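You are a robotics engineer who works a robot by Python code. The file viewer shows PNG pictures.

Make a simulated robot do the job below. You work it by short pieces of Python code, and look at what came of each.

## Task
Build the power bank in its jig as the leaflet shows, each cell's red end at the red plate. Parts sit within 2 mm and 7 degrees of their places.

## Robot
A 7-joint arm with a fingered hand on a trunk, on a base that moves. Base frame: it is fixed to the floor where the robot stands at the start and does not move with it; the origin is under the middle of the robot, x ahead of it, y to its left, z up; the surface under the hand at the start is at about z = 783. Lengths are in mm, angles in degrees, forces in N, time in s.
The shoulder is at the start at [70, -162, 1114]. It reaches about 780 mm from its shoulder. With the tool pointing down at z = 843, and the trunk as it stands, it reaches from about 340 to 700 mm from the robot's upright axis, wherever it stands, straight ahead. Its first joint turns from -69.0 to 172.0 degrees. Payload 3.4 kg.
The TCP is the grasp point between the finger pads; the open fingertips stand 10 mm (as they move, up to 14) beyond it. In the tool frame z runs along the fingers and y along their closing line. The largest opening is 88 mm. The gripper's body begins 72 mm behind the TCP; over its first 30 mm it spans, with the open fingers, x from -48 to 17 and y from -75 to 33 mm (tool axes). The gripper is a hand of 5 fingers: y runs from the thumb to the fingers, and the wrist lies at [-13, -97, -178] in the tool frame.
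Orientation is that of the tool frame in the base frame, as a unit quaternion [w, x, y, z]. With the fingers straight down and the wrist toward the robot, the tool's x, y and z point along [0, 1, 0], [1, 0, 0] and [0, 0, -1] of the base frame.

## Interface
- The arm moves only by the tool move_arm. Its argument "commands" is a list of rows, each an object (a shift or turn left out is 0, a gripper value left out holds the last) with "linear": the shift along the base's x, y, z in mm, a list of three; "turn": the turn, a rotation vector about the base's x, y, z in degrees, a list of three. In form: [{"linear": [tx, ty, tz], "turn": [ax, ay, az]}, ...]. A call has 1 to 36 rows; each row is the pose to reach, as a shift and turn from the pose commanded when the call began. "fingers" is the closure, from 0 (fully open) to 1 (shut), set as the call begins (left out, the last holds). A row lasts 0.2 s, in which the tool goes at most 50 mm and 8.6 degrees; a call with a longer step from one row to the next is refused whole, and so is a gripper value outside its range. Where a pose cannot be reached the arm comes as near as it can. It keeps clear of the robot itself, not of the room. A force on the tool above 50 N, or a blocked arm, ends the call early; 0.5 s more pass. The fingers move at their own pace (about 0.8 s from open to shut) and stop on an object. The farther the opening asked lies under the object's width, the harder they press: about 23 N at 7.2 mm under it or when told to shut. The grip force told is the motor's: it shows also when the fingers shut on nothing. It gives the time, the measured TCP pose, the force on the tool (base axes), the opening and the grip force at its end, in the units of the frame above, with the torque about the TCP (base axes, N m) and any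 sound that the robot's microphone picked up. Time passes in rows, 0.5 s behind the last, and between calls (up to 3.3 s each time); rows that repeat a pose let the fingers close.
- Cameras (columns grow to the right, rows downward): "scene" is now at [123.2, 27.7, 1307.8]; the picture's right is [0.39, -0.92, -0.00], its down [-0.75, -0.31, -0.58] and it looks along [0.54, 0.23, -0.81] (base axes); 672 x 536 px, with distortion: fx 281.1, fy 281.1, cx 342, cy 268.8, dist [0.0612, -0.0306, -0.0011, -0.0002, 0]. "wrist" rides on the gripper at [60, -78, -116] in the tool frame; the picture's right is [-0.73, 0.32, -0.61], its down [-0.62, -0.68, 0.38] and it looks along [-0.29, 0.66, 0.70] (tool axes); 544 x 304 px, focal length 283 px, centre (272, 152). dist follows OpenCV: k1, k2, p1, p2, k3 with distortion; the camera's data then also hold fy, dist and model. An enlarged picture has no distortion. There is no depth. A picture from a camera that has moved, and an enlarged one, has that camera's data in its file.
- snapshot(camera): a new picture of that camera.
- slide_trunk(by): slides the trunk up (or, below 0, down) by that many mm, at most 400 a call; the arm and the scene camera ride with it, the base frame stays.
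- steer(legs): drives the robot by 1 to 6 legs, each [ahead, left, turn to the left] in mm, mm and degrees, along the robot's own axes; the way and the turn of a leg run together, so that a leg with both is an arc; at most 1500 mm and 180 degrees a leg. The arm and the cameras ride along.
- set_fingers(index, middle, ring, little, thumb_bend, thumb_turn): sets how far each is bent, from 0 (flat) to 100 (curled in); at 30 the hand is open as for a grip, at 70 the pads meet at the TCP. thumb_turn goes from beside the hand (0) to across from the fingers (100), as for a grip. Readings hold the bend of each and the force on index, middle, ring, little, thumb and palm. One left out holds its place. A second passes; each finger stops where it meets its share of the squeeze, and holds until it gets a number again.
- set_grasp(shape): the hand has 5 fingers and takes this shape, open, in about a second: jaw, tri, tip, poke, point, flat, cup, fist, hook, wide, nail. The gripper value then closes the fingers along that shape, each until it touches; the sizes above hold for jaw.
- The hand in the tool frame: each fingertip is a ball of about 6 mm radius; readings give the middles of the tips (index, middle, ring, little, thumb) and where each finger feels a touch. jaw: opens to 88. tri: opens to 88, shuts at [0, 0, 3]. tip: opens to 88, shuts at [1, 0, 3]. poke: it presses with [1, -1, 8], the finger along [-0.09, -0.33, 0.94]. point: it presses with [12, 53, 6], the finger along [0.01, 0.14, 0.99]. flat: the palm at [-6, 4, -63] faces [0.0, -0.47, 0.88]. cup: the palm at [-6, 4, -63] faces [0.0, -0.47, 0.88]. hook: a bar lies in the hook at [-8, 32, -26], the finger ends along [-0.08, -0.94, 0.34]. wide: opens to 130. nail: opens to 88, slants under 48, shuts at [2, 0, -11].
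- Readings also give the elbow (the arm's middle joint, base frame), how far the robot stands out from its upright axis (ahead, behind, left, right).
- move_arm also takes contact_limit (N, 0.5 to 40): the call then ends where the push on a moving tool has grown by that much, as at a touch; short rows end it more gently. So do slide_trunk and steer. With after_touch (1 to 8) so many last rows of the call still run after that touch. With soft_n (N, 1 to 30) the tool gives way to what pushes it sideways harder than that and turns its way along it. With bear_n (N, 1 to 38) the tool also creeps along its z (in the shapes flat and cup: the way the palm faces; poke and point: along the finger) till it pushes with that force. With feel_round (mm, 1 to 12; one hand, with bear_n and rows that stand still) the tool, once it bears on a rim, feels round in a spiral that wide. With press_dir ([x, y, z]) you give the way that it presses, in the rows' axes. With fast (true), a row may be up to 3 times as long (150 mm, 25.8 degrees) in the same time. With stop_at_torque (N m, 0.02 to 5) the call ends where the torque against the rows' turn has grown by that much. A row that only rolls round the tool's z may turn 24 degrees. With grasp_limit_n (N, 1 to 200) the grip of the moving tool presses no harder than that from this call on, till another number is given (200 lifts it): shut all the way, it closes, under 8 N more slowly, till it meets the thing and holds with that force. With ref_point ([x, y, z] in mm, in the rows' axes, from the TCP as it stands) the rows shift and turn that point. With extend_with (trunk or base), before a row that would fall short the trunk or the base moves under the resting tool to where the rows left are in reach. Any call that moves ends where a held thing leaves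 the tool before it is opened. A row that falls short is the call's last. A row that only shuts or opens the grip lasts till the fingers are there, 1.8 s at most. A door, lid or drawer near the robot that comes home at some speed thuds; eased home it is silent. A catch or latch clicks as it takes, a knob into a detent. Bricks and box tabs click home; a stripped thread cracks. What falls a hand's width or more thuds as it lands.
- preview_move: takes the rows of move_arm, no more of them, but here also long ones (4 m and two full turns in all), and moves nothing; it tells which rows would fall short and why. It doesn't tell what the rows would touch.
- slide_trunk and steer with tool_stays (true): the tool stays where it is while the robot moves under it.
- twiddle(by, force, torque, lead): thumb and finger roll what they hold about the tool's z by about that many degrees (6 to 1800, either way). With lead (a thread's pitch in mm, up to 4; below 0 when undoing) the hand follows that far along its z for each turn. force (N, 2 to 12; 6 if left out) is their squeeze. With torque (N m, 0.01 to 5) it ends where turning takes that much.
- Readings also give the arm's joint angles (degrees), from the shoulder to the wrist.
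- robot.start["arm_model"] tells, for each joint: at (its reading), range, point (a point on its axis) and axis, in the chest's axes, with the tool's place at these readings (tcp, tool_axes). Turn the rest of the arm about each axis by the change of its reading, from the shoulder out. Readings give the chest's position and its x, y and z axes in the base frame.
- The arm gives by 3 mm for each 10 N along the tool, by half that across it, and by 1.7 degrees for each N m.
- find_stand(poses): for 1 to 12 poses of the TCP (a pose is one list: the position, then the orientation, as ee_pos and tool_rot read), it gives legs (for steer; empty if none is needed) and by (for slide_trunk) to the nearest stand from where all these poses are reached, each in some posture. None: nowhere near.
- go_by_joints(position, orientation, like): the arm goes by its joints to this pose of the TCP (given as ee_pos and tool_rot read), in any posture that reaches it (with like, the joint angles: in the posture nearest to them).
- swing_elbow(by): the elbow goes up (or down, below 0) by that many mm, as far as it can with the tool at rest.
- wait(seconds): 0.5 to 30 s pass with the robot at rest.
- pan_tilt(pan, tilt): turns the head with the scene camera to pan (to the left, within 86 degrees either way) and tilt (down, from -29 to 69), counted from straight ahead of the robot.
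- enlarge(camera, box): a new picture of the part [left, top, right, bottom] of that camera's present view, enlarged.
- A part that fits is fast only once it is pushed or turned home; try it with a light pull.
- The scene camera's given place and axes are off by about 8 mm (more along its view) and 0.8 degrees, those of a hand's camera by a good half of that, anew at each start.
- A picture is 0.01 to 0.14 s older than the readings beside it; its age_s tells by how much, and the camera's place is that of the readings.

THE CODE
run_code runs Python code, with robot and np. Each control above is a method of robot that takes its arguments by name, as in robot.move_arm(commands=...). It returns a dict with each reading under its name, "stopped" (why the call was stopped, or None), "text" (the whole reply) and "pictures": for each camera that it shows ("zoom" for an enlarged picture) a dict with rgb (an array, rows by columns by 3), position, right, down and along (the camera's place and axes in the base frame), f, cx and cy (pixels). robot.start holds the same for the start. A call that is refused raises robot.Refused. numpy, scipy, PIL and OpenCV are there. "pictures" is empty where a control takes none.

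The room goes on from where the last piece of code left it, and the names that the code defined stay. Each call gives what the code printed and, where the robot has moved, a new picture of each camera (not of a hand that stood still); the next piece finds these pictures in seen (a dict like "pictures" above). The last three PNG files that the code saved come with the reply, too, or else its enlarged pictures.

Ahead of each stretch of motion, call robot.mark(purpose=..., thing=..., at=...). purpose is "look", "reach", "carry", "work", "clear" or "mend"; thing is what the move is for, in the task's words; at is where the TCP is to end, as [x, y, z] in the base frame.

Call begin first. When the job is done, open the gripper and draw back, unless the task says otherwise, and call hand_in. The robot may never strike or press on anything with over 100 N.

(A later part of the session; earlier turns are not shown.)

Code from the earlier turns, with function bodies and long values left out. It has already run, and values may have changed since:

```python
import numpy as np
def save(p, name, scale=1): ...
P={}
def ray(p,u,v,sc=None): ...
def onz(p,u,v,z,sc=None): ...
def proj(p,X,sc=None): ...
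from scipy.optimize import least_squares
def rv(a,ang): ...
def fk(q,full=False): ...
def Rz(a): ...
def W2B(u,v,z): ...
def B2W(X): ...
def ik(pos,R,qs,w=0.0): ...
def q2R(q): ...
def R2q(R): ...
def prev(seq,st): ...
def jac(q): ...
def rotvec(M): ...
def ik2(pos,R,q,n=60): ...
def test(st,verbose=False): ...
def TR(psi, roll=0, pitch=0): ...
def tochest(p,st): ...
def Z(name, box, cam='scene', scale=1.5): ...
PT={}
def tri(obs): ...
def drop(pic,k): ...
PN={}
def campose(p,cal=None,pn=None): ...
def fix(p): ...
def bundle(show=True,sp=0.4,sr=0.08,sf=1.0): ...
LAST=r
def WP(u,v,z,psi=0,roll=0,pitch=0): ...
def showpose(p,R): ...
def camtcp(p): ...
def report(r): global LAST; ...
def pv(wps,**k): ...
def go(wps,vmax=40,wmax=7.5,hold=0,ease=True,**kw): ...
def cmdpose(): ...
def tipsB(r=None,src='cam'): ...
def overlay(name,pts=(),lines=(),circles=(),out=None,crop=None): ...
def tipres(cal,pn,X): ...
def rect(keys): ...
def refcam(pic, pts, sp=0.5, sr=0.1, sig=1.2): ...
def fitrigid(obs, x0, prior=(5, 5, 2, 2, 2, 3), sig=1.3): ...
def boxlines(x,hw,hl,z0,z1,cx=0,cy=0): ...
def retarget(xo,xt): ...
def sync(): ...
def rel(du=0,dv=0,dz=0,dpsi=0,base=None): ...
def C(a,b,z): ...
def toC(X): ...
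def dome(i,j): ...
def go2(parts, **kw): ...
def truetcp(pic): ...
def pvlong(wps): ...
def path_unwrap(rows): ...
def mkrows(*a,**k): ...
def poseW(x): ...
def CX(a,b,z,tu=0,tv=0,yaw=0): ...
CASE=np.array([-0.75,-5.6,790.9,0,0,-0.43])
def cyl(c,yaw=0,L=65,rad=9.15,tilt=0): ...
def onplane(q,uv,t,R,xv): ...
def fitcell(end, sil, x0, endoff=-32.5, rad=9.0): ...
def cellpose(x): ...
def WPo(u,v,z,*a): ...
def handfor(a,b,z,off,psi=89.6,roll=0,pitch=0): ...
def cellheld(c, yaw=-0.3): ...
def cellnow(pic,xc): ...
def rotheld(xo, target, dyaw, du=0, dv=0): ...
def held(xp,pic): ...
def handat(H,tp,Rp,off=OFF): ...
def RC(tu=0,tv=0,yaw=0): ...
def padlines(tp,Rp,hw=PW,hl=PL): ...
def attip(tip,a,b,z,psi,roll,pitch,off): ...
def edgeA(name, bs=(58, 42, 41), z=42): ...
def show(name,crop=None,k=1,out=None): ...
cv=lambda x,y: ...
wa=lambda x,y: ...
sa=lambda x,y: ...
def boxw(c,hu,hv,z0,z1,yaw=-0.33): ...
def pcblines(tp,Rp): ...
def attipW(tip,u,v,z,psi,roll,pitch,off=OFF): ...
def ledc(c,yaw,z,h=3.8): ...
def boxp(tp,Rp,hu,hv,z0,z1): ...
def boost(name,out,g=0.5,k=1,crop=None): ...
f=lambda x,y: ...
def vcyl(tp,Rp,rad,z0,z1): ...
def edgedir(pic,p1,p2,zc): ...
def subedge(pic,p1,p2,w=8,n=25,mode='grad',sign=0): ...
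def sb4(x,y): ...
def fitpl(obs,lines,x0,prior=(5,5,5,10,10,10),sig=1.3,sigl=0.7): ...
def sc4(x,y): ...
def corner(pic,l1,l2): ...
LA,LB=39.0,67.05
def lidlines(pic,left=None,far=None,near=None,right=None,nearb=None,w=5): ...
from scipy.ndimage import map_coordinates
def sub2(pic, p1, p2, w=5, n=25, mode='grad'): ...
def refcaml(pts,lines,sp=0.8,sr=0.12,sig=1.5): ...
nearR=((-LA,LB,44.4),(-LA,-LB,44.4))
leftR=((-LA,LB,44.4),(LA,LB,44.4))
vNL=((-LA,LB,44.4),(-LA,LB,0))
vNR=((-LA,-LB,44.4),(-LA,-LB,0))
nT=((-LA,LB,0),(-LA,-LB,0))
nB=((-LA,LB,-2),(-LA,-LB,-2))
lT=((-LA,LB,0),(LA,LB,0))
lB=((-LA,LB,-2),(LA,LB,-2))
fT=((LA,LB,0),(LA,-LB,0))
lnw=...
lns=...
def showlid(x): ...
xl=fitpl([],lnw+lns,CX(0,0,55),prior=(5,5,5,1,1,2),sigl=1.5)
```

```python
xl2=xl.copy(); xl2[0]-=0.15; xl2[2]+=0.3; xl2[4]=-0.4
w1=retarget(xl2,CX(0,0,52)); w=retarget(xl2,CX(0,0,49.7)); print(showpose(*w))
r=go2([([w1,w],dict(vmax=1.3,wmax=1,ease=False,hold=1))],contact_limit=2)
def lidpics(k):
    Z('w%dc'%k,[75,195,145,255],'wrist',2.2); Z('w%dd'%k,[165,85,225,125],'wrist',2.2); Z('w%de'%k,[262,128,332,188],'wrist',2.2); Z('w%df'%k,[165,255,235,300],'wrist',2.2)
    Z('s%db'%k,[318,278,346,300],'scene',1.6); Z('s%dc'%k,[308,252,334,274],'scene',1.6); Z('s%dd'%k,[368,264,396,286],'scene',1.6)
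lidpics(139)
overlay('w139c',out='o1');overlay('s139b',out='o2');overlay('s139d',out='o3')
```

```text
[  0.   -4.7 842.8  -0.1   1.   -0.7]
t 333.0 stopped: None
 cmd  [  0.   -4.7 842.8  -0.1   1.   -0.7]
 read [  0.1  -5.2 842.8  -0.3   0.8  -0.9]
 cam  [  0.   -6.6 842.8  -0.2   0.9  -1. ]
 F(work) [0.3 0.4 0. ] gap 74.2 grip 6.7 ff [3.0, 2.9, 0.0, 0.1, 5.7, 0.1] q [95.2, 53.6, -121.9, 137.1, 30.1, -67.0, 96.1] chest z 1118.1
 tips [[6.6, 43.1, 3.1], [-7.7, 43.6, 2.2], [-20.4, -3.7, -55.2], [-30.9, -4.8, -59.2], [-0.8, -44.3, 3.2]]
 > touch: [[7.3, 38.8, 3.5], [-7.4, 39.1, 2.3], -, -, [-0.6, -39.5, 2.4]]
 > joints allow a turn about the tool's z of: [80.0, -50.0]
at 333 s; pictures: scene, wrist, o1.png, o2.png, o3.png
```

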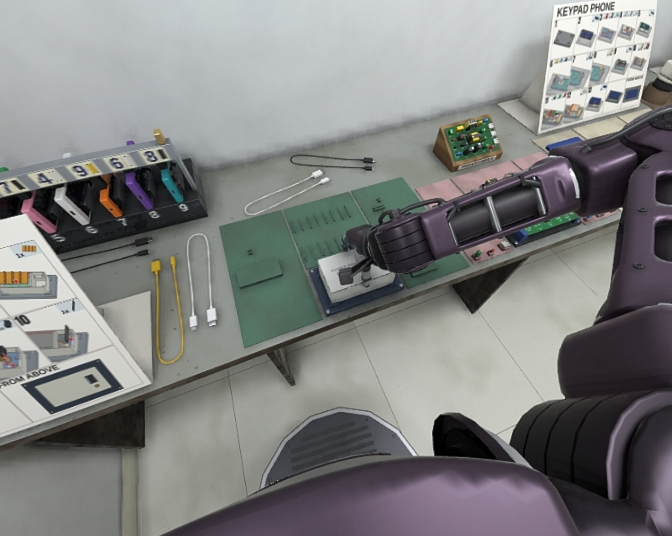

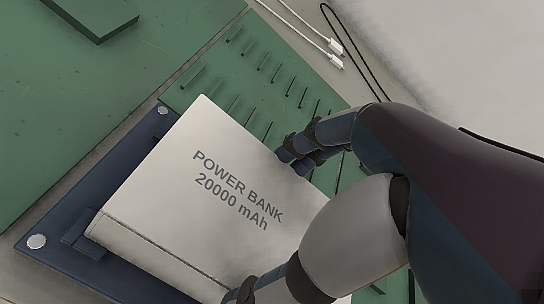

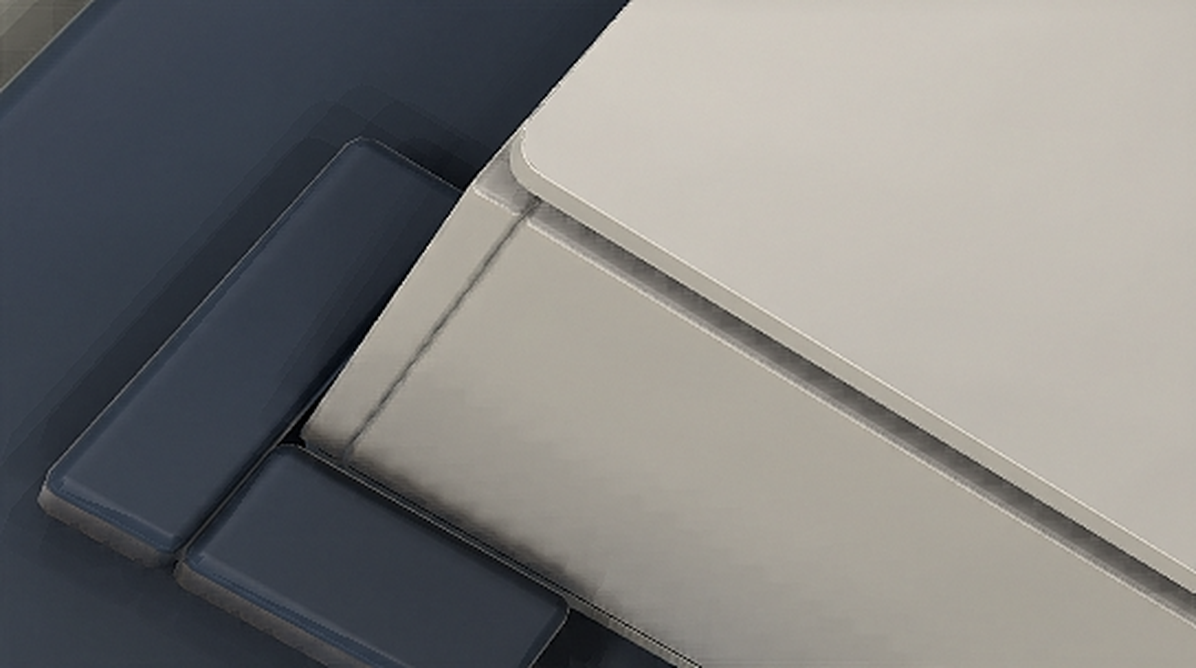

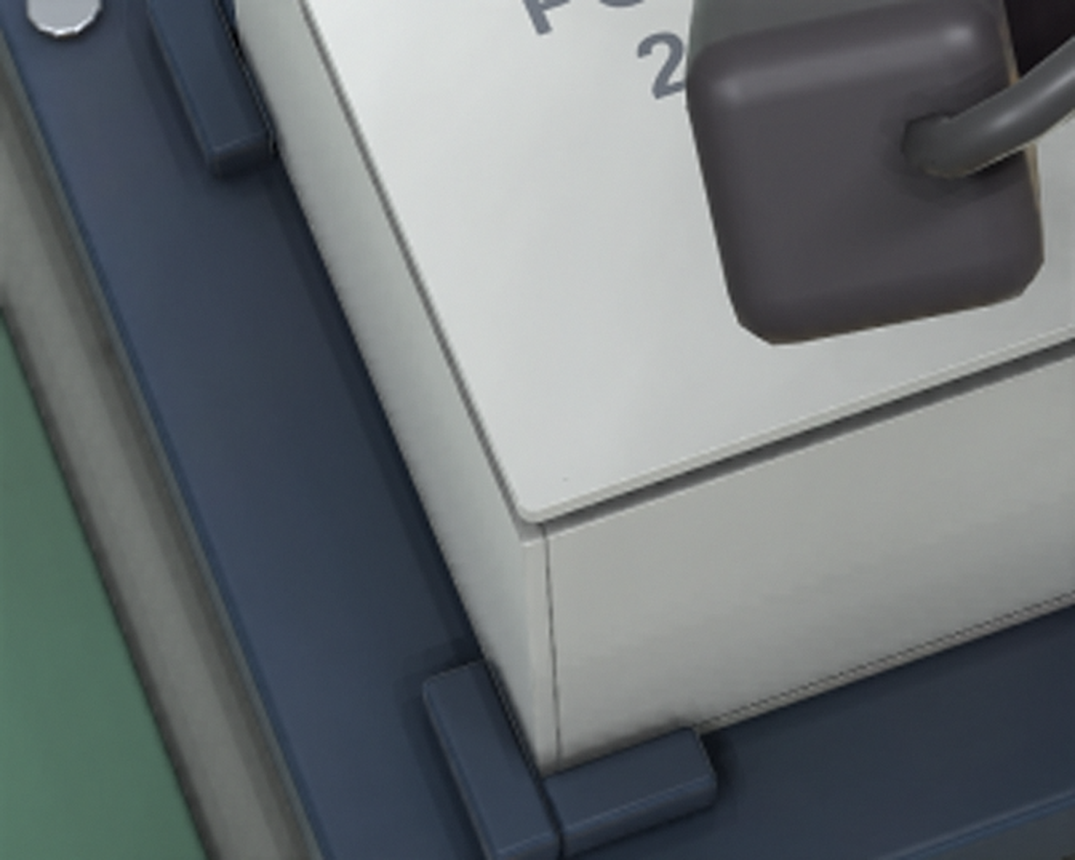

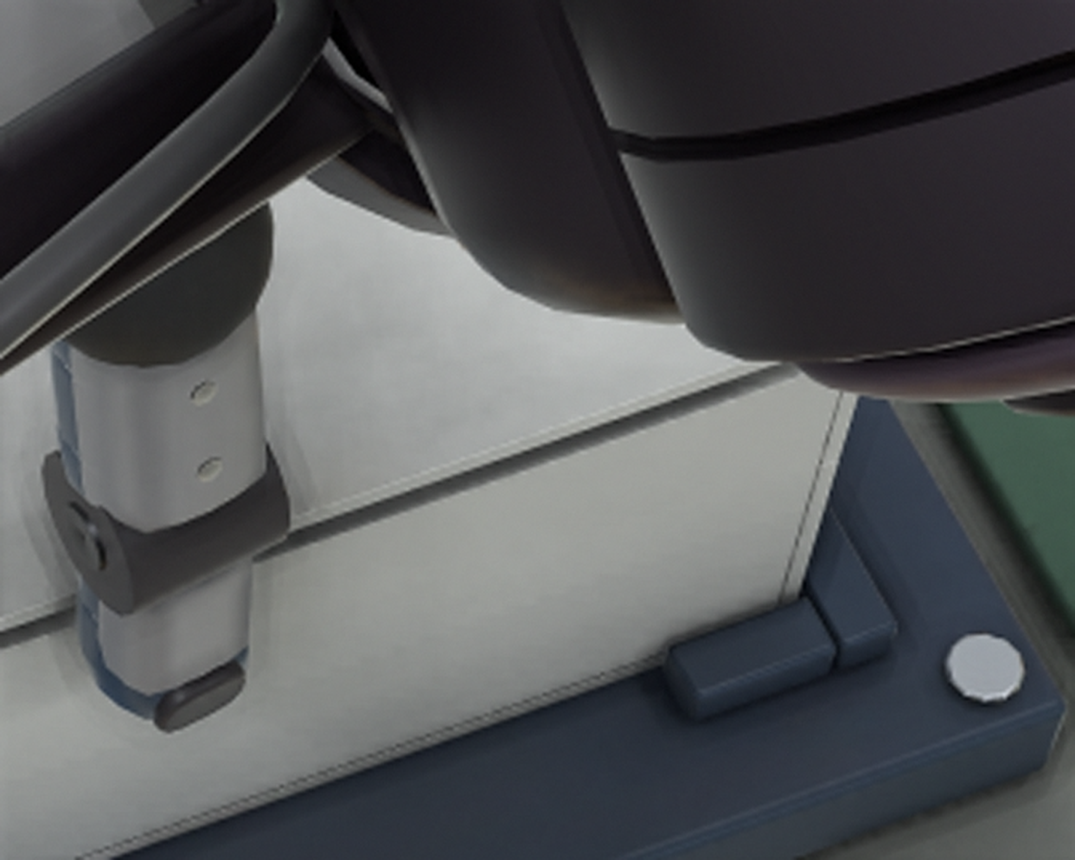

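```python
def autoline(pic,A,B,seg,mode,w=5):
    # measure an edge near its predicted place; seg = x or y pixel range to use
    q=fix(P[pic]); a=proj(q,A); b=proj(q,B); ax,lo,hi=seg
    p1=a+(b-a)*(lo-a[ax])/(b[ax]-a[ax]); p2=a+(b-a)*(hi-a[ax])/(b[ax]-a[ax])
    return sub2(pic,p1,p2,w=w,mode=mode)
L1=[('w139c',*nearR,sub2('w139c',(540,226),(1180,617),mode='light')),('w139c',*vNL,sub2('w139c',(464,192),(310,417)))]
refcaml([('w139c',(-LA,LB,44.4),(470,185))],L1)
refcaml([('w139c',(-LA,LB,44.4),(470,185))],L1+[('w139f',*nearR,autoline('w139f',C(*nearR[0]),C(*nearR[1]),(0,170,850),'light',7))])
refcaml([('s139b',(-LA,LB,44.4),(524,546)),('s139c',(LA,LB,44.4),(465,398))],[('s139b',*nearR,sub2('s139b',(560,536),(1065,362),mode='up',w=4)),('s139d',*nearR,sub2('s139d',(265,557),(760,387),mode='up',w=4)),
   ('s139c',*leftR,sub2('s139c',(472,415),(648,848),mode='up',w=4)),('s139d',*vNR,sub2('s139d',(852,415),(803,580)))])
lnw=[('w139c',*lT,sub2('w139c',(622,8),(555,88))),('w139c',*nT,sub2('w139c',(560,187),(1185,566),mode='light',w=4)),('w139c',*nB,sub2('w139c',(580,221),(1185,588),mode='down')),
     ('w139f',*nT,sub2('w139f',(285,9),(1040,468),mode='light',w=6)),('w139f',*nB,sub2('w139f',(235,9),(1040,499),mode='down',w=6)),
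     ('w139d',*lT,sub2('w139d',(682,170),(258,652),w=8)),('w139d',*fT,sub2('w139d',(770,177),(1185,524),w=8)),('w139e',*fT,sub2('w139e',(40,20),(320,253),w=10))]
xl=fitpl([],lnw,CX(0,0,49.5),prior=(5,5,5,1,1,2),sigl=1.5); showlid(xl)
tp,Rp=poseW(xl)
lns=[('s139c',*fT,autoline('s139c',tp+Rp@fT[0],tp+Rp@fT[1],(0,490,1040),'grad',12)),('s139b',*nB,sub2('s139b',(555,517),(1065,340),mode='down',w=4)),('s139d',*nB,sub2('s139d',(300,532),(760,373),mode='down',w=4))]
xl=fitpl([],lnw+lns,CX(0,0,49.5),prior=(5,5,5,1,1,2),sigl=1.5); showlid(xl)
tp,Rp=poseW(xl)
overlay('s139c',lines=boxp(tp,Rp,LA,LB,-2,0),out='o1');overlay('w139f',lines=boxp(tp,Rp,LA,LB,-2,0)+[[C(*nearR[0]),C(*nearR[1])]],out='o2')
```

```text
refcam ('wrist', 186) [-0.2   0.6  -0.08 -0.04  0.02  0.01] after [-1.2  0.8  1.4 -0.1  0.   0.7]
refcam ('wrist', 186) [-0.21  0.59 -0.08 -0.05  0.02  0.04] after [-1.1  0.6  1.6 -0.5  0.   0.6 -0.9  0.8]
refcam ('scene', 186) [-0.19 -0.06  0.18 -0.01 -0.06 -0.04] after [-0.7 -0.   0.6 -1.6 -1.  -0.7  0.3 -0.3  1.4 -1.4 -0.4 -0. ]
fit [ -1.02  -5.66 841.84  -0.03   0.38  -0.19] +- [0.31 0.03 0.68 0.14 0.54 0.04] res [-0.1 -0.2 -0.1 -0.   0.2  0.2 -0.1 -0.2  0.1 -0.2 -0.   0.2 -0.1 -0.2  0.1  0.2]
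 lid centre [-0.27 -0.07 50.94] yaw 0.24 hole [-19.16 -42.3   49.09] corners z [np.float64(48.6), np.float64(48.7), np.float64(49.2), np.float64(49.2)]
fit [ -0.36  -5.61 840.26   0.05  -0.79  -0.21] +- [0.1  0.02 0.21 0.12 0.18 0.04] res [-0.2 -0.3 -0.1 -0.4  1.3  0.8 -0.8 -1.5  0.7 -0.2  0.2  0.3  0.3 -0.3 -0.2 -0.4 -0.   0.5 -0.6 -0.   0.9  1.3]
 lid centre [ 0.39 -0.01 49.36] yaw 0.22 hole [-18.47 -42.23  47.05] corners z [np.float64(48.0), np.float64(47.8), np.float64(46.8), np.float64(46.9)]
at 333 s; pictures: o1.png, o2.png
```

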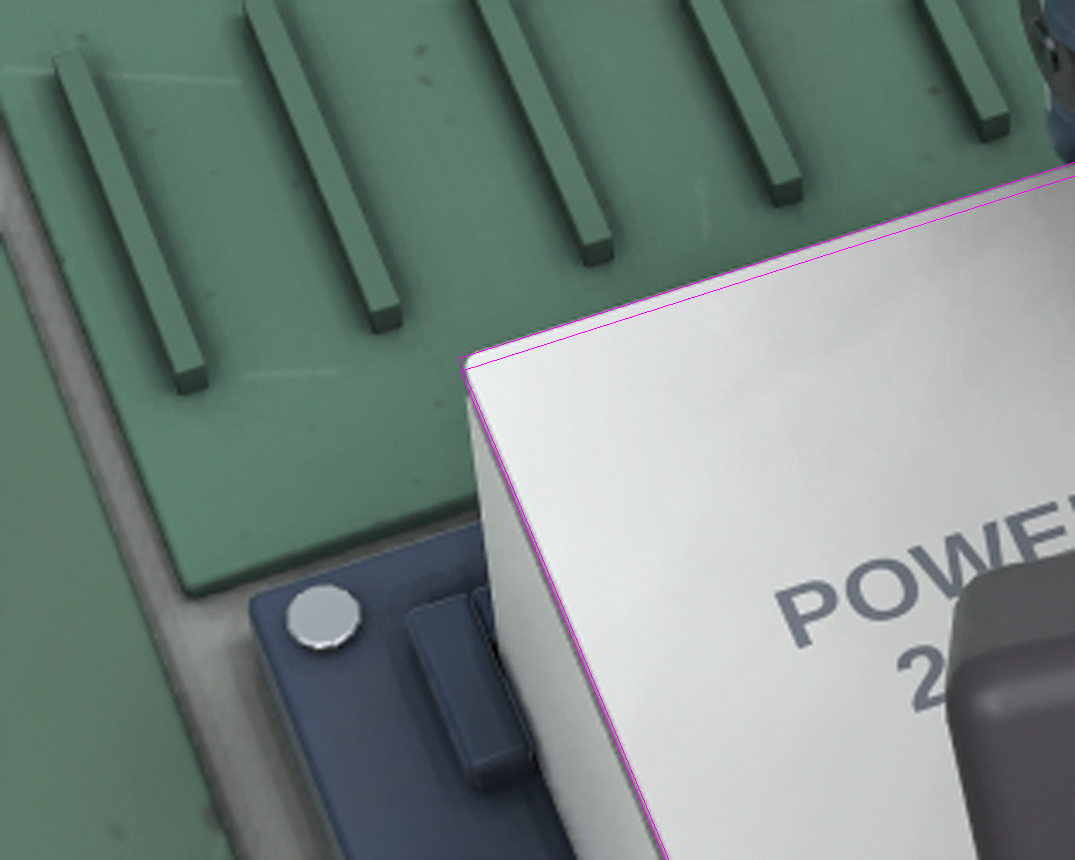

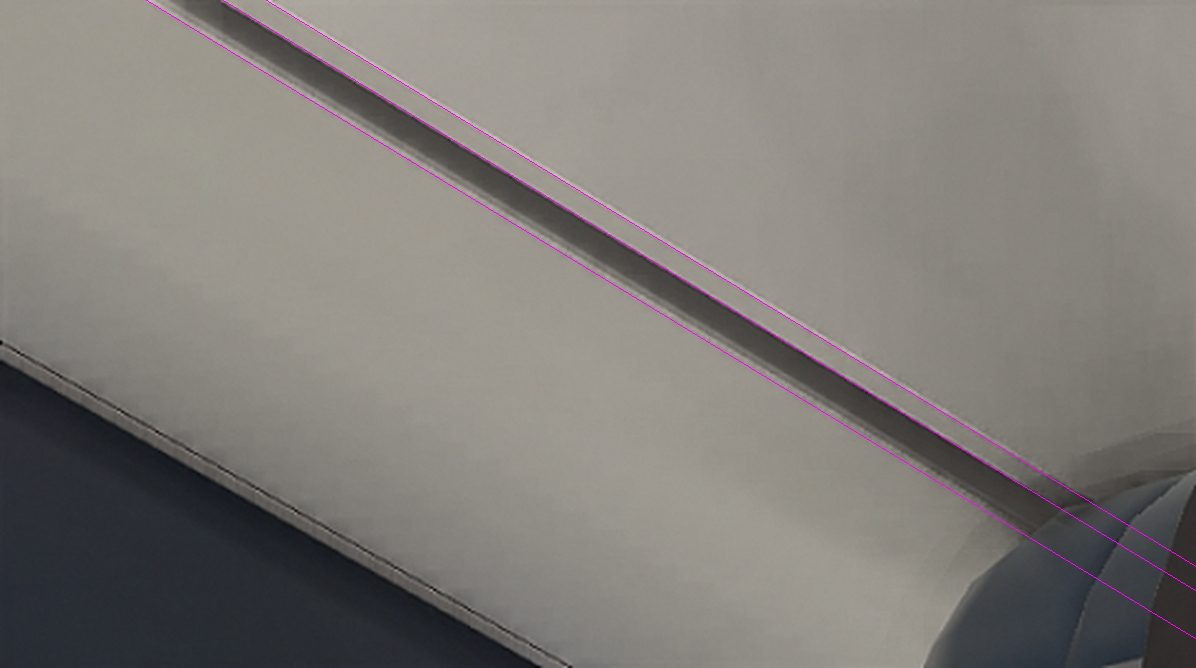

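```python
xl2=xl.copy(); xl2[0]-=0.1; xl2[4]=-0.5
w1=retarget(xl2,CX(0,0,48.3)); w=retarget(xl2,CX(0,0,45.6)); print(showpose(*w))
r=go2([([w1,w],dict(vmax=0.7,wmax=1,ease=False,hold=1))],contact_limit=2.5)
print(LAST['ft_torque'])
lidpics(140)
overlay('w140c',out='o1');overlay('s140b',out='o2');overlay('s140d',out='o3')
```

```text
[ -0.2  -4.7 839.1  -0.3   0.9  -0.2]
t 334.6 stopped: None
 cmd  [ -0.2  -4.7 839.1  -0.3   0.9  -0.2]
 read [  1.4  -4.5 839.9  -0.8   1.   -0.6]
 cam  [  0.8  -5.7 839.5  -0.8   1.1  -0.5]
 F(work) [-0.2 -0.9  2.4] gap 73.1 grip 6.4 ff [2.6, 2.7, 0.0, 0.0, 5.4, 0.0] q [94.7, 53.3, -121.7, 136.6, 30.4, -67.0, 96.6] chest z 1118.1
 tips [[6.7, 42.2, 3.0], [-6.4, 41.9, 2.5], [-20.4, -3.7, -55.2], [-30.9, -4.8, -59.2], [-0.5, -44.4, 2.5]]
 > touch: [[7.1, 37.4, 1.7], [-7.2, 38.7, 2.5], -, -, [-0.6, -40.2, 1.3]]
 > joints allow a turn about the tool's z of: [80.0, -50.0]
[0.0, -0.02, -0.01]
at 335 s; pictures: scene, wrist, o1.png, o2.png, o3.png
```

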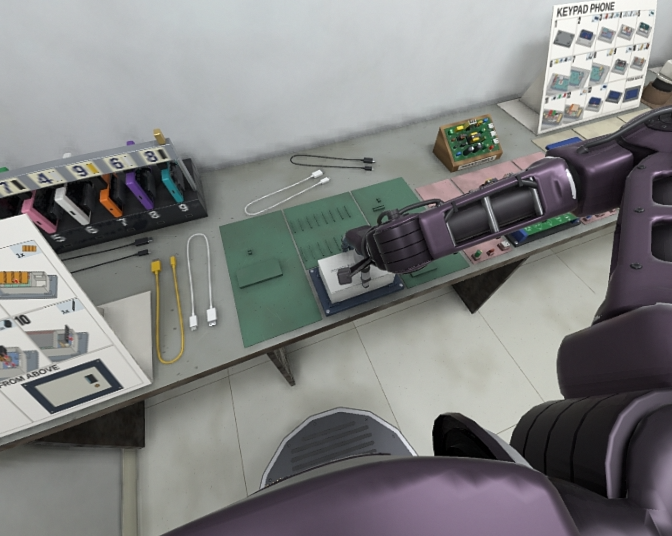

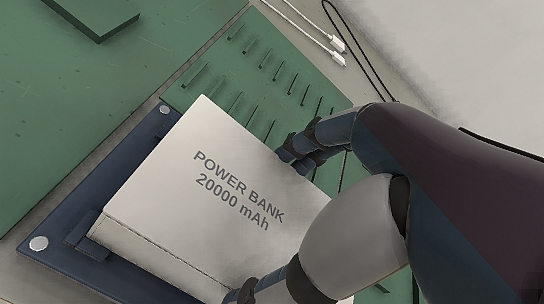

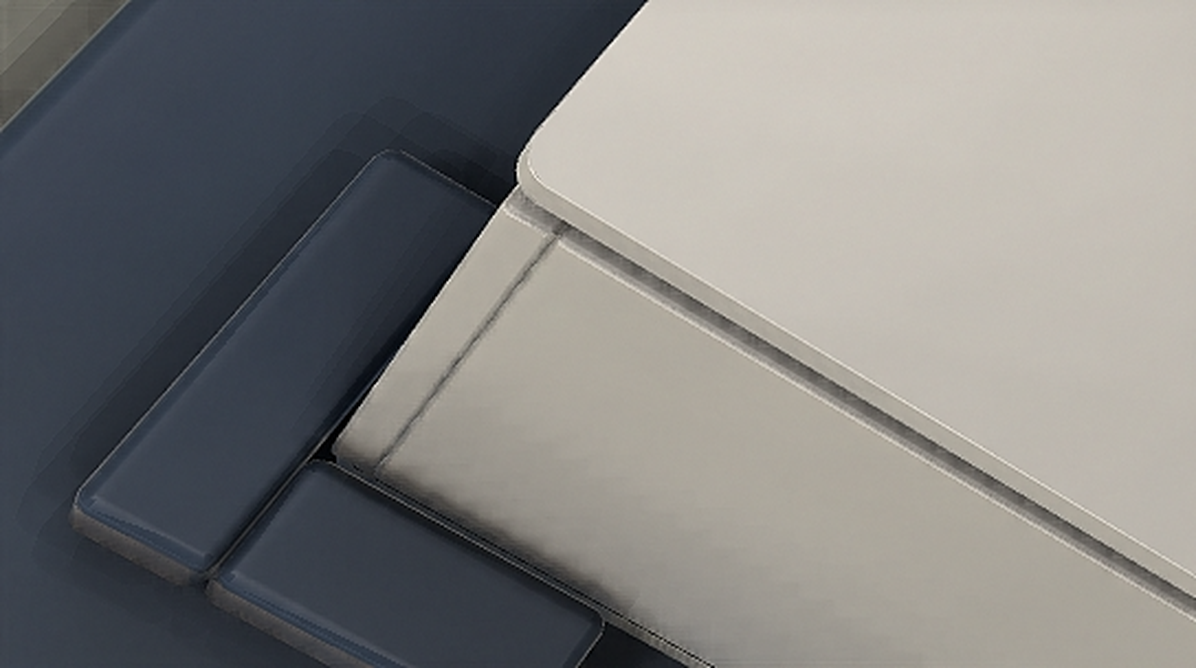

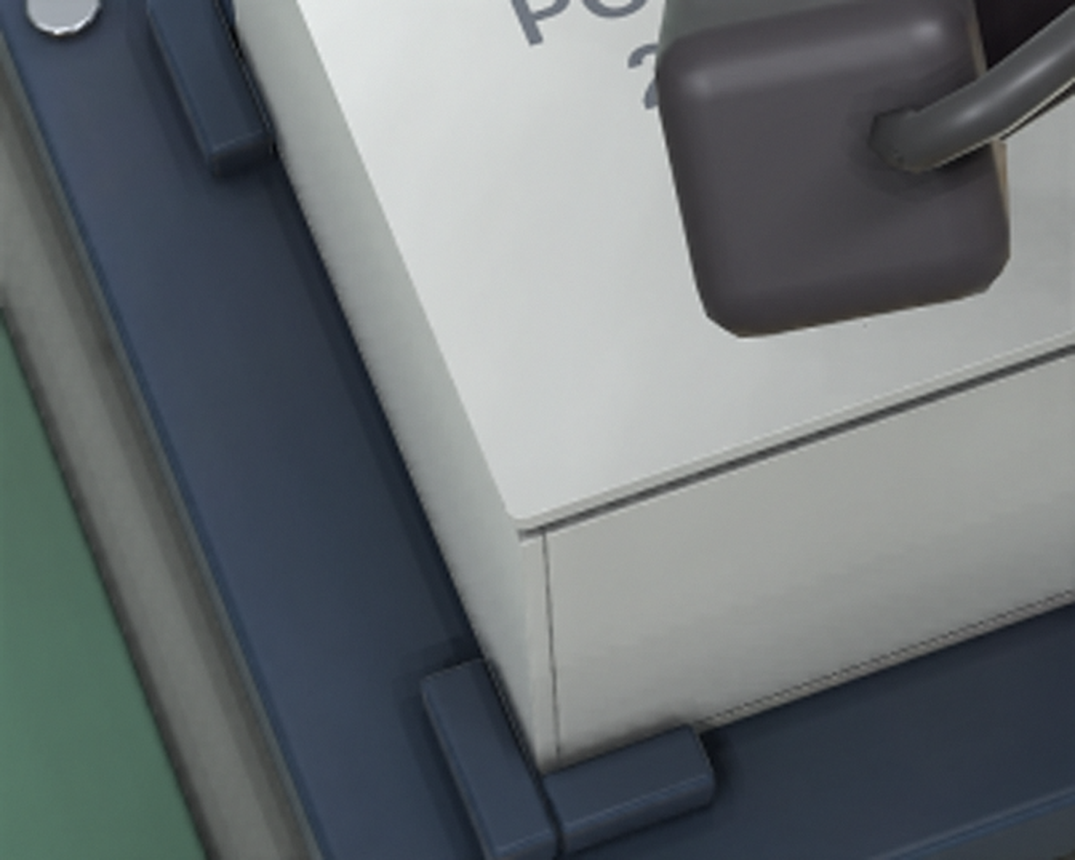

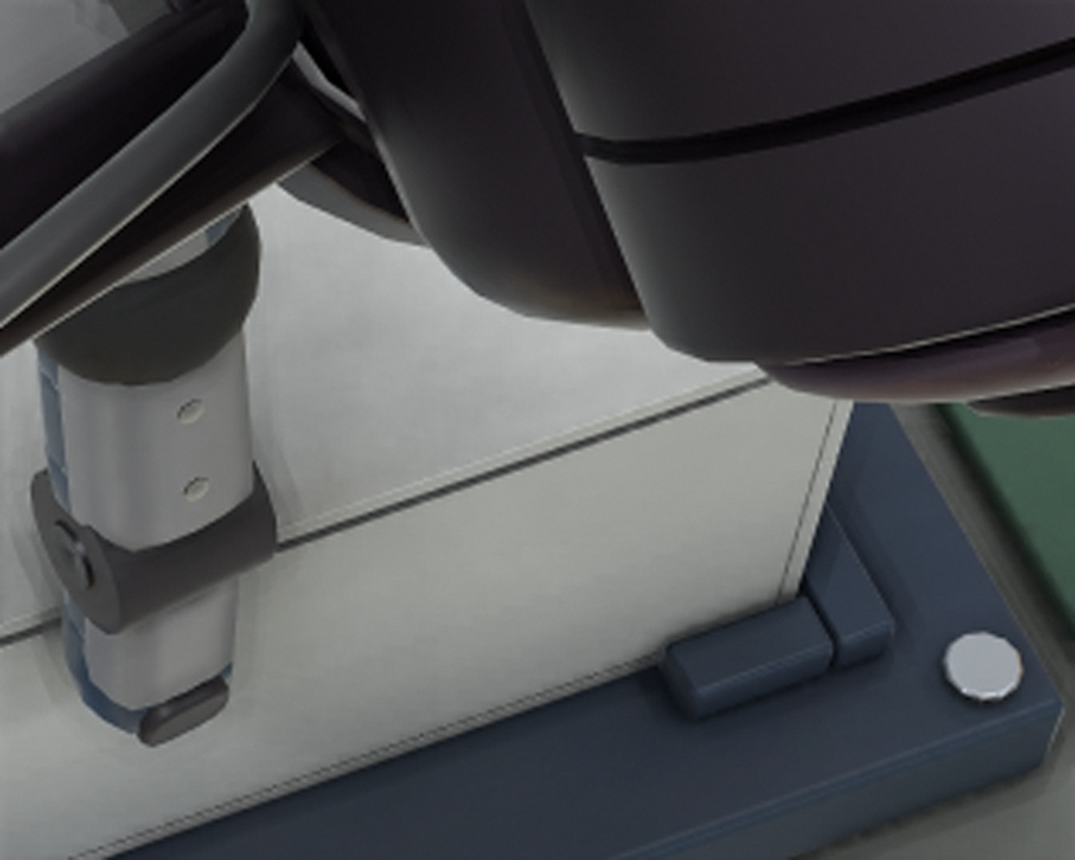

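```python
L1=[('w140c',*nearR,sub2('w140c',(570,248),(1180,614),mode='light')),('w140c',*vNL,sub2('w140c',(494,213),(340,430)))]
refcaml([('w140c',(-LA,LB,44.4),(501,206))],L1)
refcaml([('w140c',(-LA,LB,44.4),(501,206))],L1+[('w140f',*nearR,autoline('w140f',C(*nearR[0]),C(*nearR[1]),(0,200,850),'light',7))])
refcaml([('s140b',(-LA,LB,44.4),(523,545)),('s140c',(LA,LB,44.4),(464,397))],[('s140b',*nearR,sub2('s140b',(560,533),(1065,358),mode='up',w=4)),('s140d',*nearR,sub2('s140d',(285,549),(760,385),mode='up',w=4)),
   ('s140d',*vNR,sub2('s140d',(850,415),(801,580)))])
lnw=[('w140c',*lT,sub2('w140c',(641,8),(540,127))),('w140c',*nT,sub2('w140c',(570,203),(1185,576),mode='light',w=4)),('w140c',*nB,sub2('w140c',(580,232),(1185,599),mode='down')),
     ('w140f',*nT,sub2('w140f',(285,19),(1000,453),mode='light',w=8)),('w140f',*nB,sub2('w140f',(235,19),(1000,485),mode='down',w=8)),
     ('w140d',*lT,sub2('w140d',(690,175),(268,652),w=14)),('w140d',*fT,sub2('w140d',(775,183),(1185,526),w=14)),('w140e',*fT,sub2('w140e',(40,24),(320,257),w=14))]
xl=fitpl([],lnw,CX(0,0,47.5),prior=(5,5,5,1,1,2),sigl=1.5); showlid(xl)
tp,Rp=poseW(xl)
lns=[('s140c',*fT,autoline('s140c',tp+Rp@fT[0],tp+Rp@fT[1],(0,490,1040),'grad',12)),('s140b',*nB,sub2('s140b',(555,522),(1065,347),mode='down',w=4)),('s140d',*nB,sub2('s140d',(290,541),(760,378),mode='down',w=4))]
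xl=fitpl([],lnw+lns,CX(0,0,47.5),prior=(5,5,5,1,1,2),sigl=1.5); showlid(xl)
tp,Rp=poseW(xl)
overlay('s140c',lines=boxp(tp,Rp,LA,LB,-2,0),out='o1');overlay('w140f',lines=boxp(tp,Rp,LA,LB,-2,0)+[[C(*nearR[0]),C(*nearR[1])]],out='o2');overlay('w140d',lines=boxp(tp,Rp,LA,LB,-2,0),out='o3')
```

```text
refcam ('wrist', 187) [-0.69  0.62 -0.22 -0.04  0.05  0.08] after [-1.6  1.2  1.2  0.7  0.4  0.4]
refcam ('wrist', 187) [-0.69  0.6  -0.22 -0.04  0.05  0.14] after [-1.5  1.2  1.2 -0.2  0.4  0.3  0.   0.6]
refcam ('scene', 187) [-0.14  0.05  0.16 -0.01 -0.07 -0.05] after [-0.8 -0.8  0.5 -1.4 -1.7 -1.1  0.1  0.3 -0.4  0. ]
fit [ -1.23  -5.14 839.7    0.06   1.49  -0.62] +- [0.3  0.03 0.68 0.13 0.53 0.04] res [ 0.7  0.8  0.5  0.4  0.3 -0.5 -1.  -2.1 -4.5  7.3 -0.9 -0.5  1.6 -0.2 -0.6 -1.6]
 lid centre [-0.48  0.46 48.8 ] yaw -0.19 hole [-19.72 -41.63  47.27] corners z [np.float64(45.8), np.float64(45.7), np.float64(47.8), np.float64(47.9)]
fit [ -0.62  -5.1  838.42  -0.13   0.32  -0.67] +- [0.09 0.02 0.2  0.12 0.17 0.04] res [ 0.7  0.9 -0.  -0.   0.9  0.2 -1.6 -2.5 -3.6  8.2 -1.  -0.5  1.8  0.6  0.1 -0.5 -3.5 -3.6 -0.4 -0.4 -0.2 -0.3]
 lid centre [ 0.13  0.51 47.52] yaw -0.24 hole [-19.11 -41.57  45.73] corners z [np.float64(45.1), np.float64(45.5), np.float64(45.9), np.float64(45.6)]
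at 335 s; pictures: o1.png, o2.png, o3.png
```

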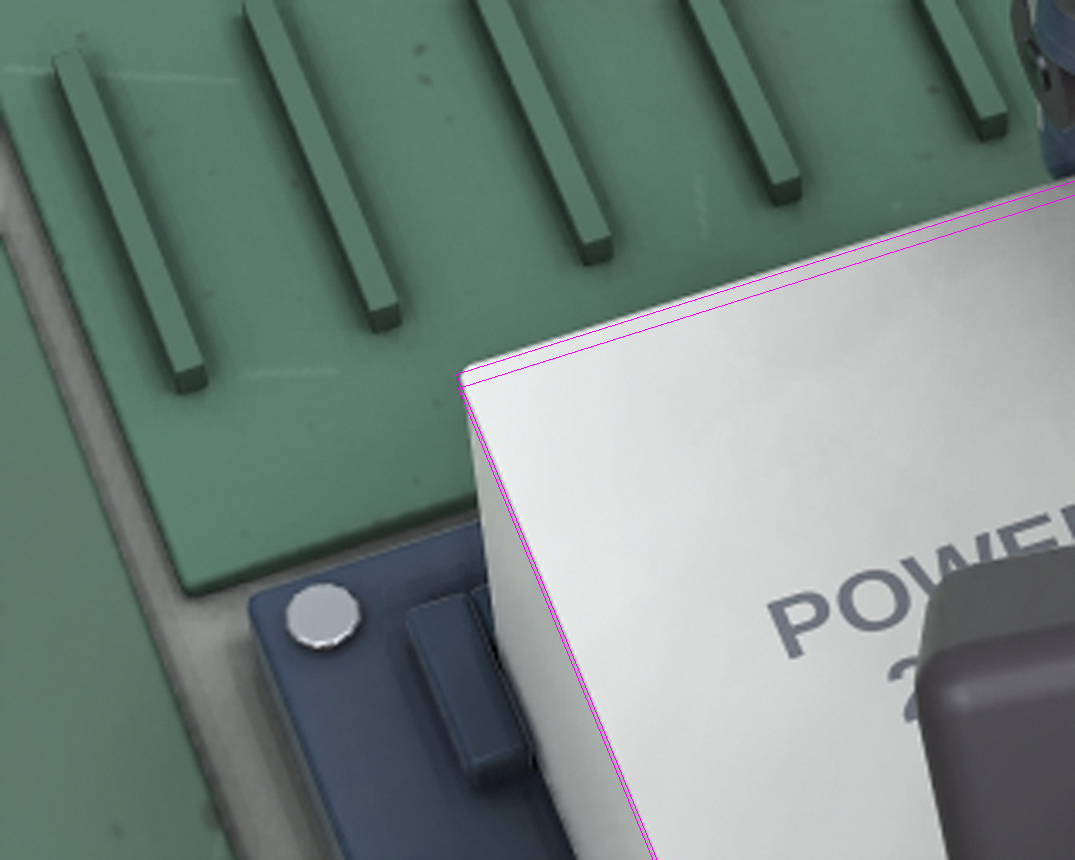

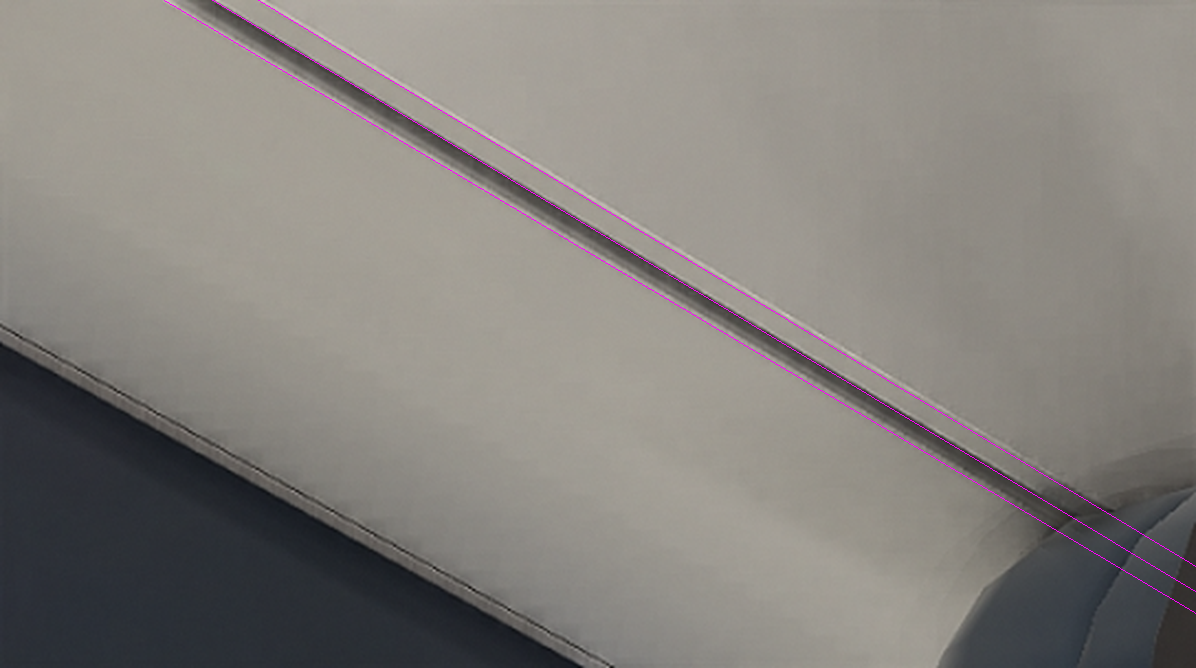

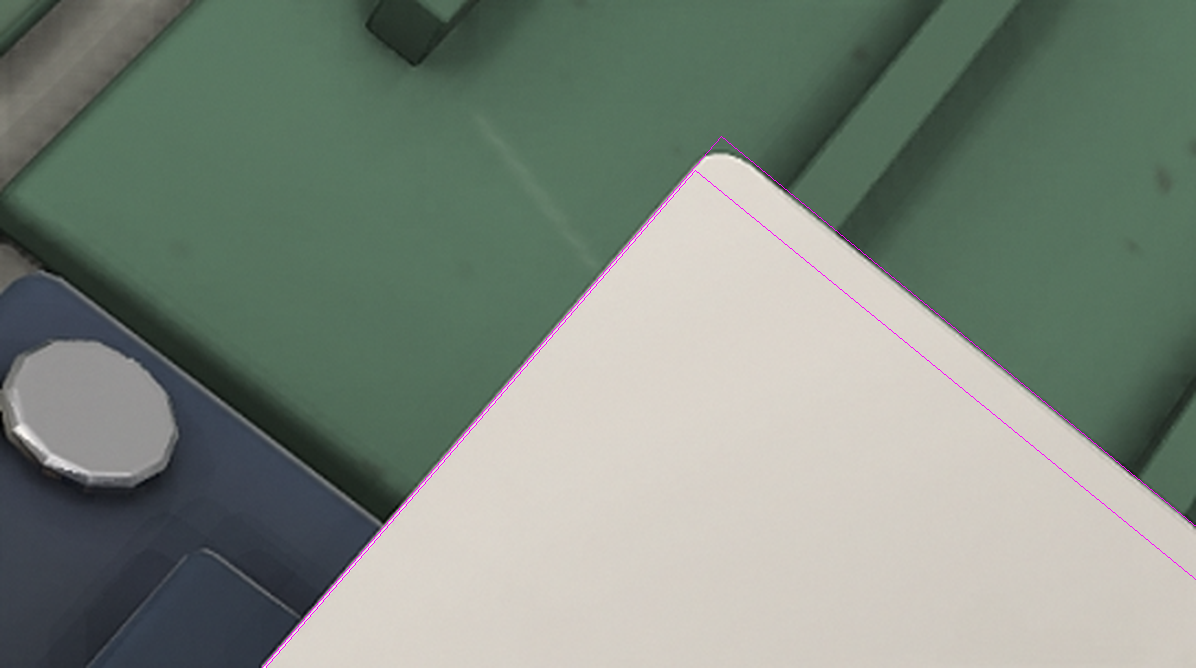

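```python
robot.mark(purpose='clear',thing='lid',at=[float(x) for x in rel(0,0,15)[0]])
r=go2([([rel(0,0,0.3)],dict(vmax=1,wmax=1,ease=False,hold=1)),([rel(0,0,15.5)],dict(vmax=7,wmax=3,ease=True))],fingers=0.02)
lidpics(141)
overlay('w141c',out='o1');overlay('s141b',out='o2');overlay('s141d',out='o3')
```

```text
t 336.9 stopped: None
 cmd  [ -0.2  -4.7 854.6  -0.3   0.9  -0.2]
 read [ -1.3  -5.  855.5  -0.8   1.3  -0.4]
 cam  [ -0.7  -6.1 853.5  -0.7   1.1  -0.5]
 F(work) [0.4 0.3 0.8] gap 85.9 grip 0.0 ff [0.0, 0.0, 0.0, 0.0, 0.0, 0.0] q [100.3, 53.7, -122.9, 138.5, 34.8, -67.0, 96.2] chest z 1111.2
 tips [[7.0, 49.2, 2.8], [-7.2, 50.0, 3.2], [-20.7, -5.8, -47.3], [-31.4, -6.6, -52.7], [-0.1, -50.3, 0.8]]
 > joints allow a turn about the tool's z of: [80.0, -50.0]
at 337 s; pictures: scene, wrist, o1.png, o2.png, o3.png
```

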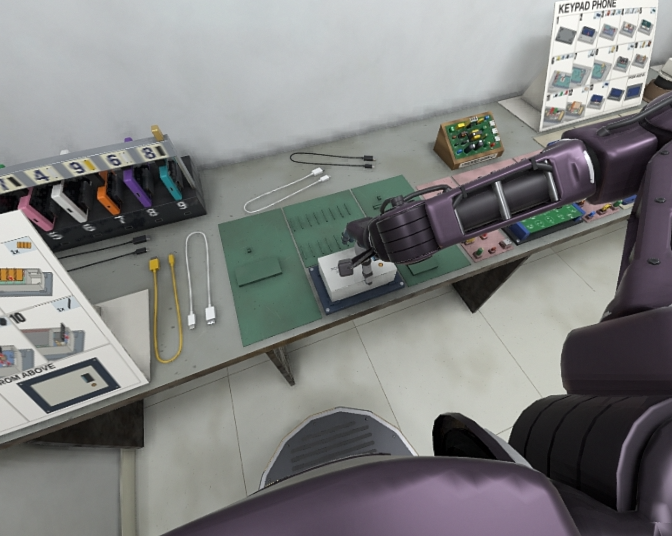

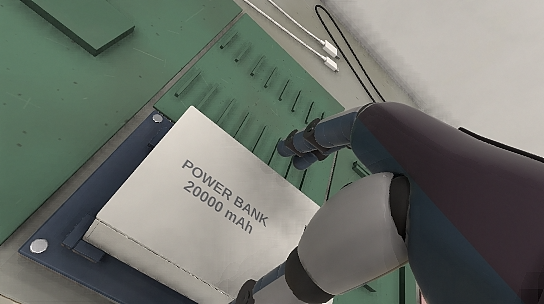

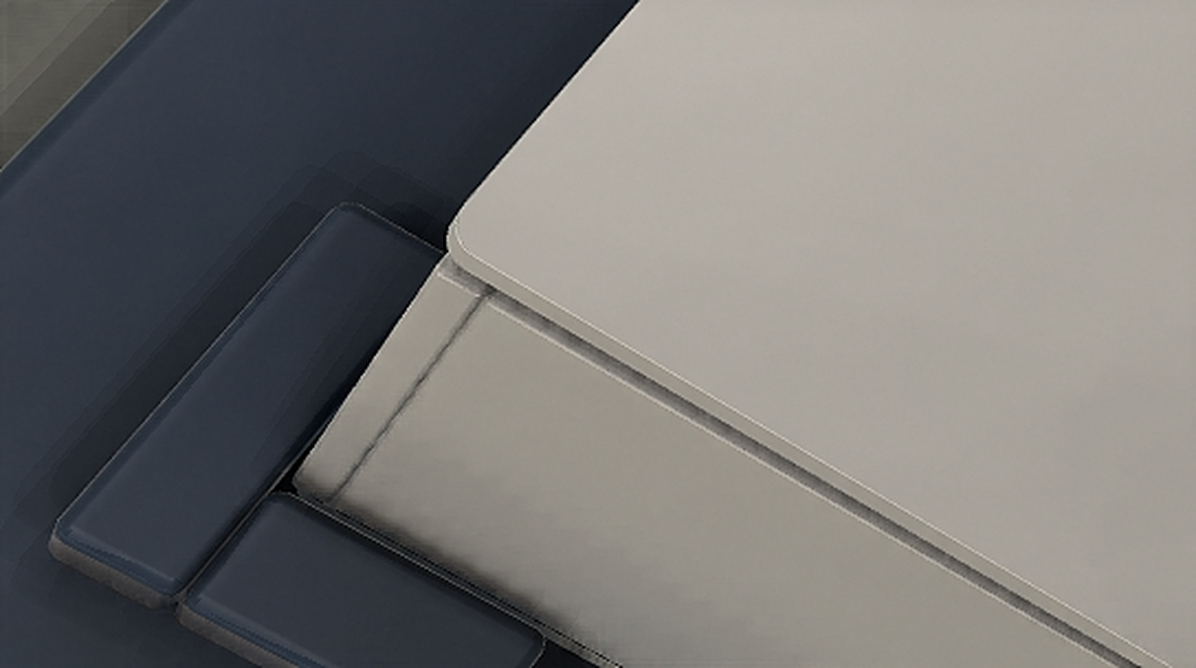

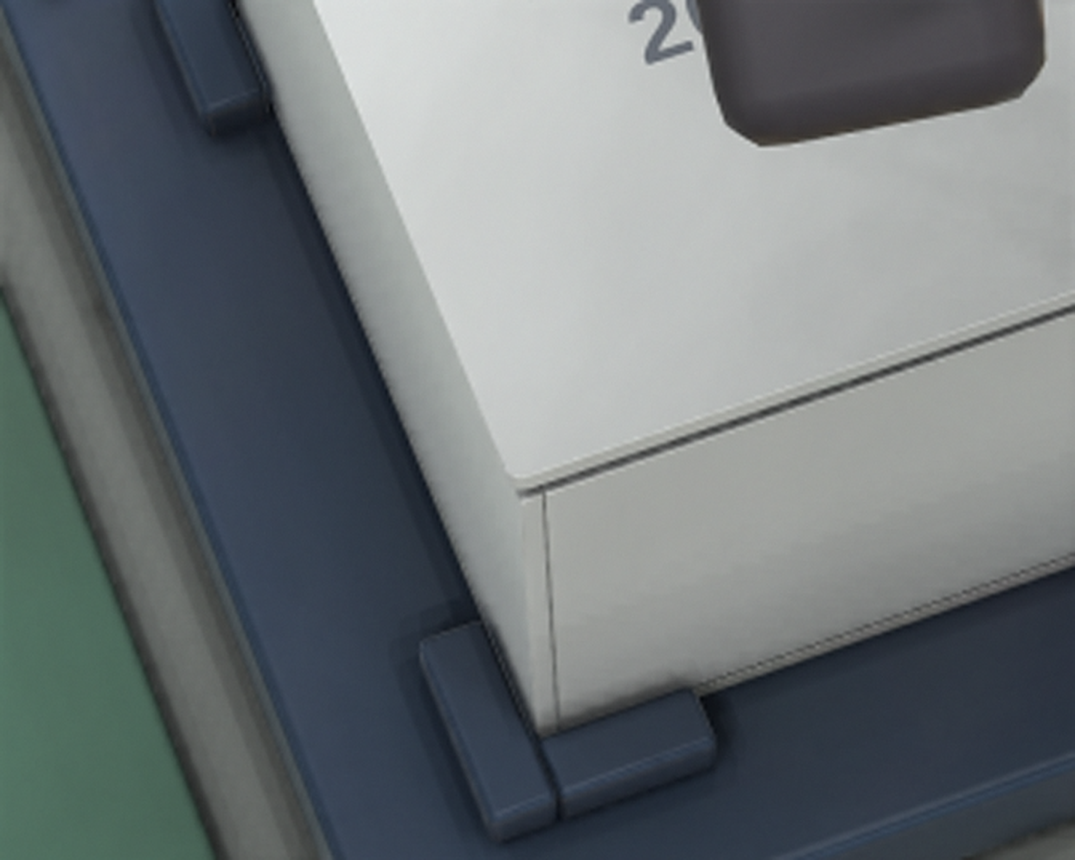

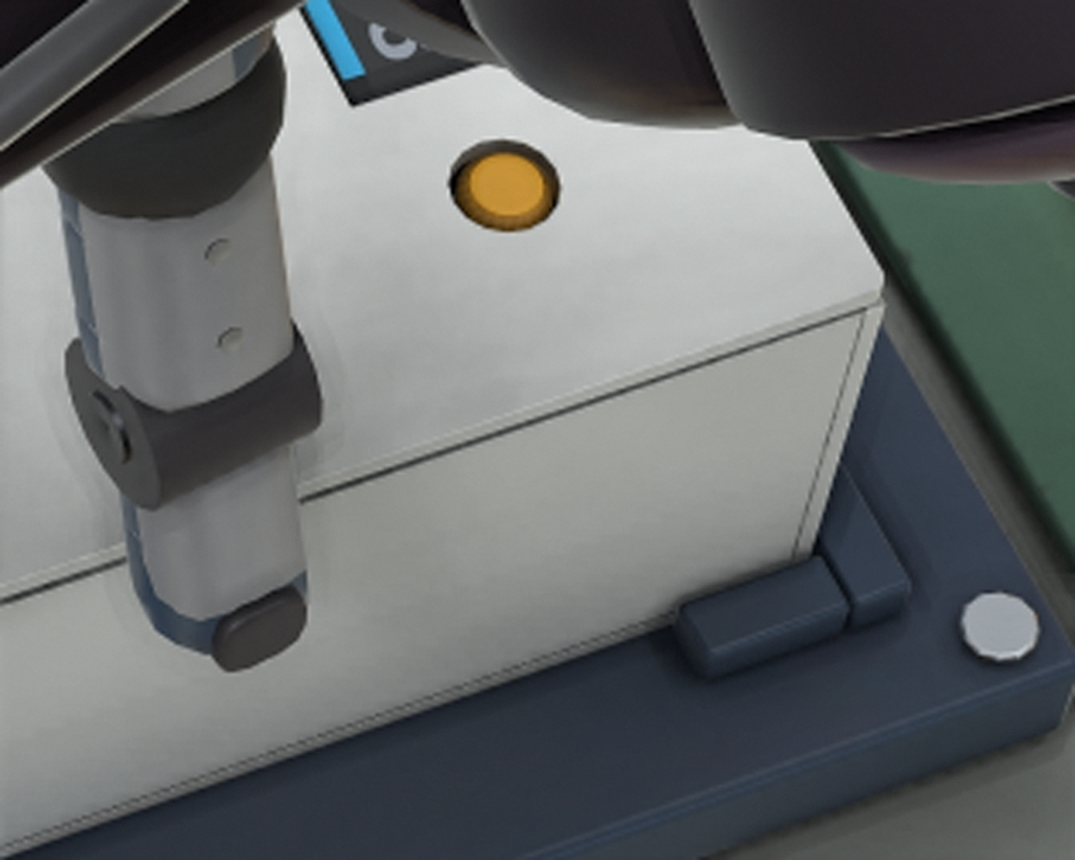

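```python
robot.mark(purpose='work',thing='lid',at=[float(x) for x in rel(0,0,-7)[0]])
r=go2([([rel(0,0,-0.6)],dict(vmax=0.15,wmax=1,ease=False)),([rel(0,0,-13)],dict(vmax=1.2,wmax=3,ease=False,hold=1))],fingers=1.0,grasp_limit_n=8,contact_limit=12)
lidpics(142)
overlay('w142c',out='o1');overlay('s142b',out='o2');overlay('s142d',out='o3')
```

```text
t 343.5 stopped: stopped in row 15: the force on the tool changed by as much as was asked; the commanded pose now lies on the row's line, as far along as the tool got
 cmd  [ -0.2  -4.7 841.6  -0.3   0.9  -0.2]
 read [ -0.1  -3.6 848.6  -0.7   1.2  -0.3]
 cam  [ -0.1  -5.2 849.   -0.8   1.1  -0.5]
 F(work) [-0.1 -0.5  2.1] gap 0.2 grip 7.5 ff [0.0, 0.1, 0.0, 0.0, 0.0, 0.0] q [98.9, 53.3, -122.7, 137.9, 33.6, -67.0, 96.5] chest z 1111.1
 tips [[7.2, 0.0, 3.5], [-8.1, 1.3, 3.0], [-21.9, -4.1, -54.9], [-30.5, -4.9, -58.8], [-0.3, -4.3, 2.0]]
 > joints allow a turn about the tool's z of: [80.0, -50.0]
 > stopped in row 15: the force on the tool changed by as much as was asked; the commanded pose now lies on the row's line, as far along as the tool got
sync [ -0.2  -4.7 841.6] -> [ -0.5  -4.2 847.9]
at 343 s; pictures: scene, wrist, o1.png, o2.png, o3.png
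```

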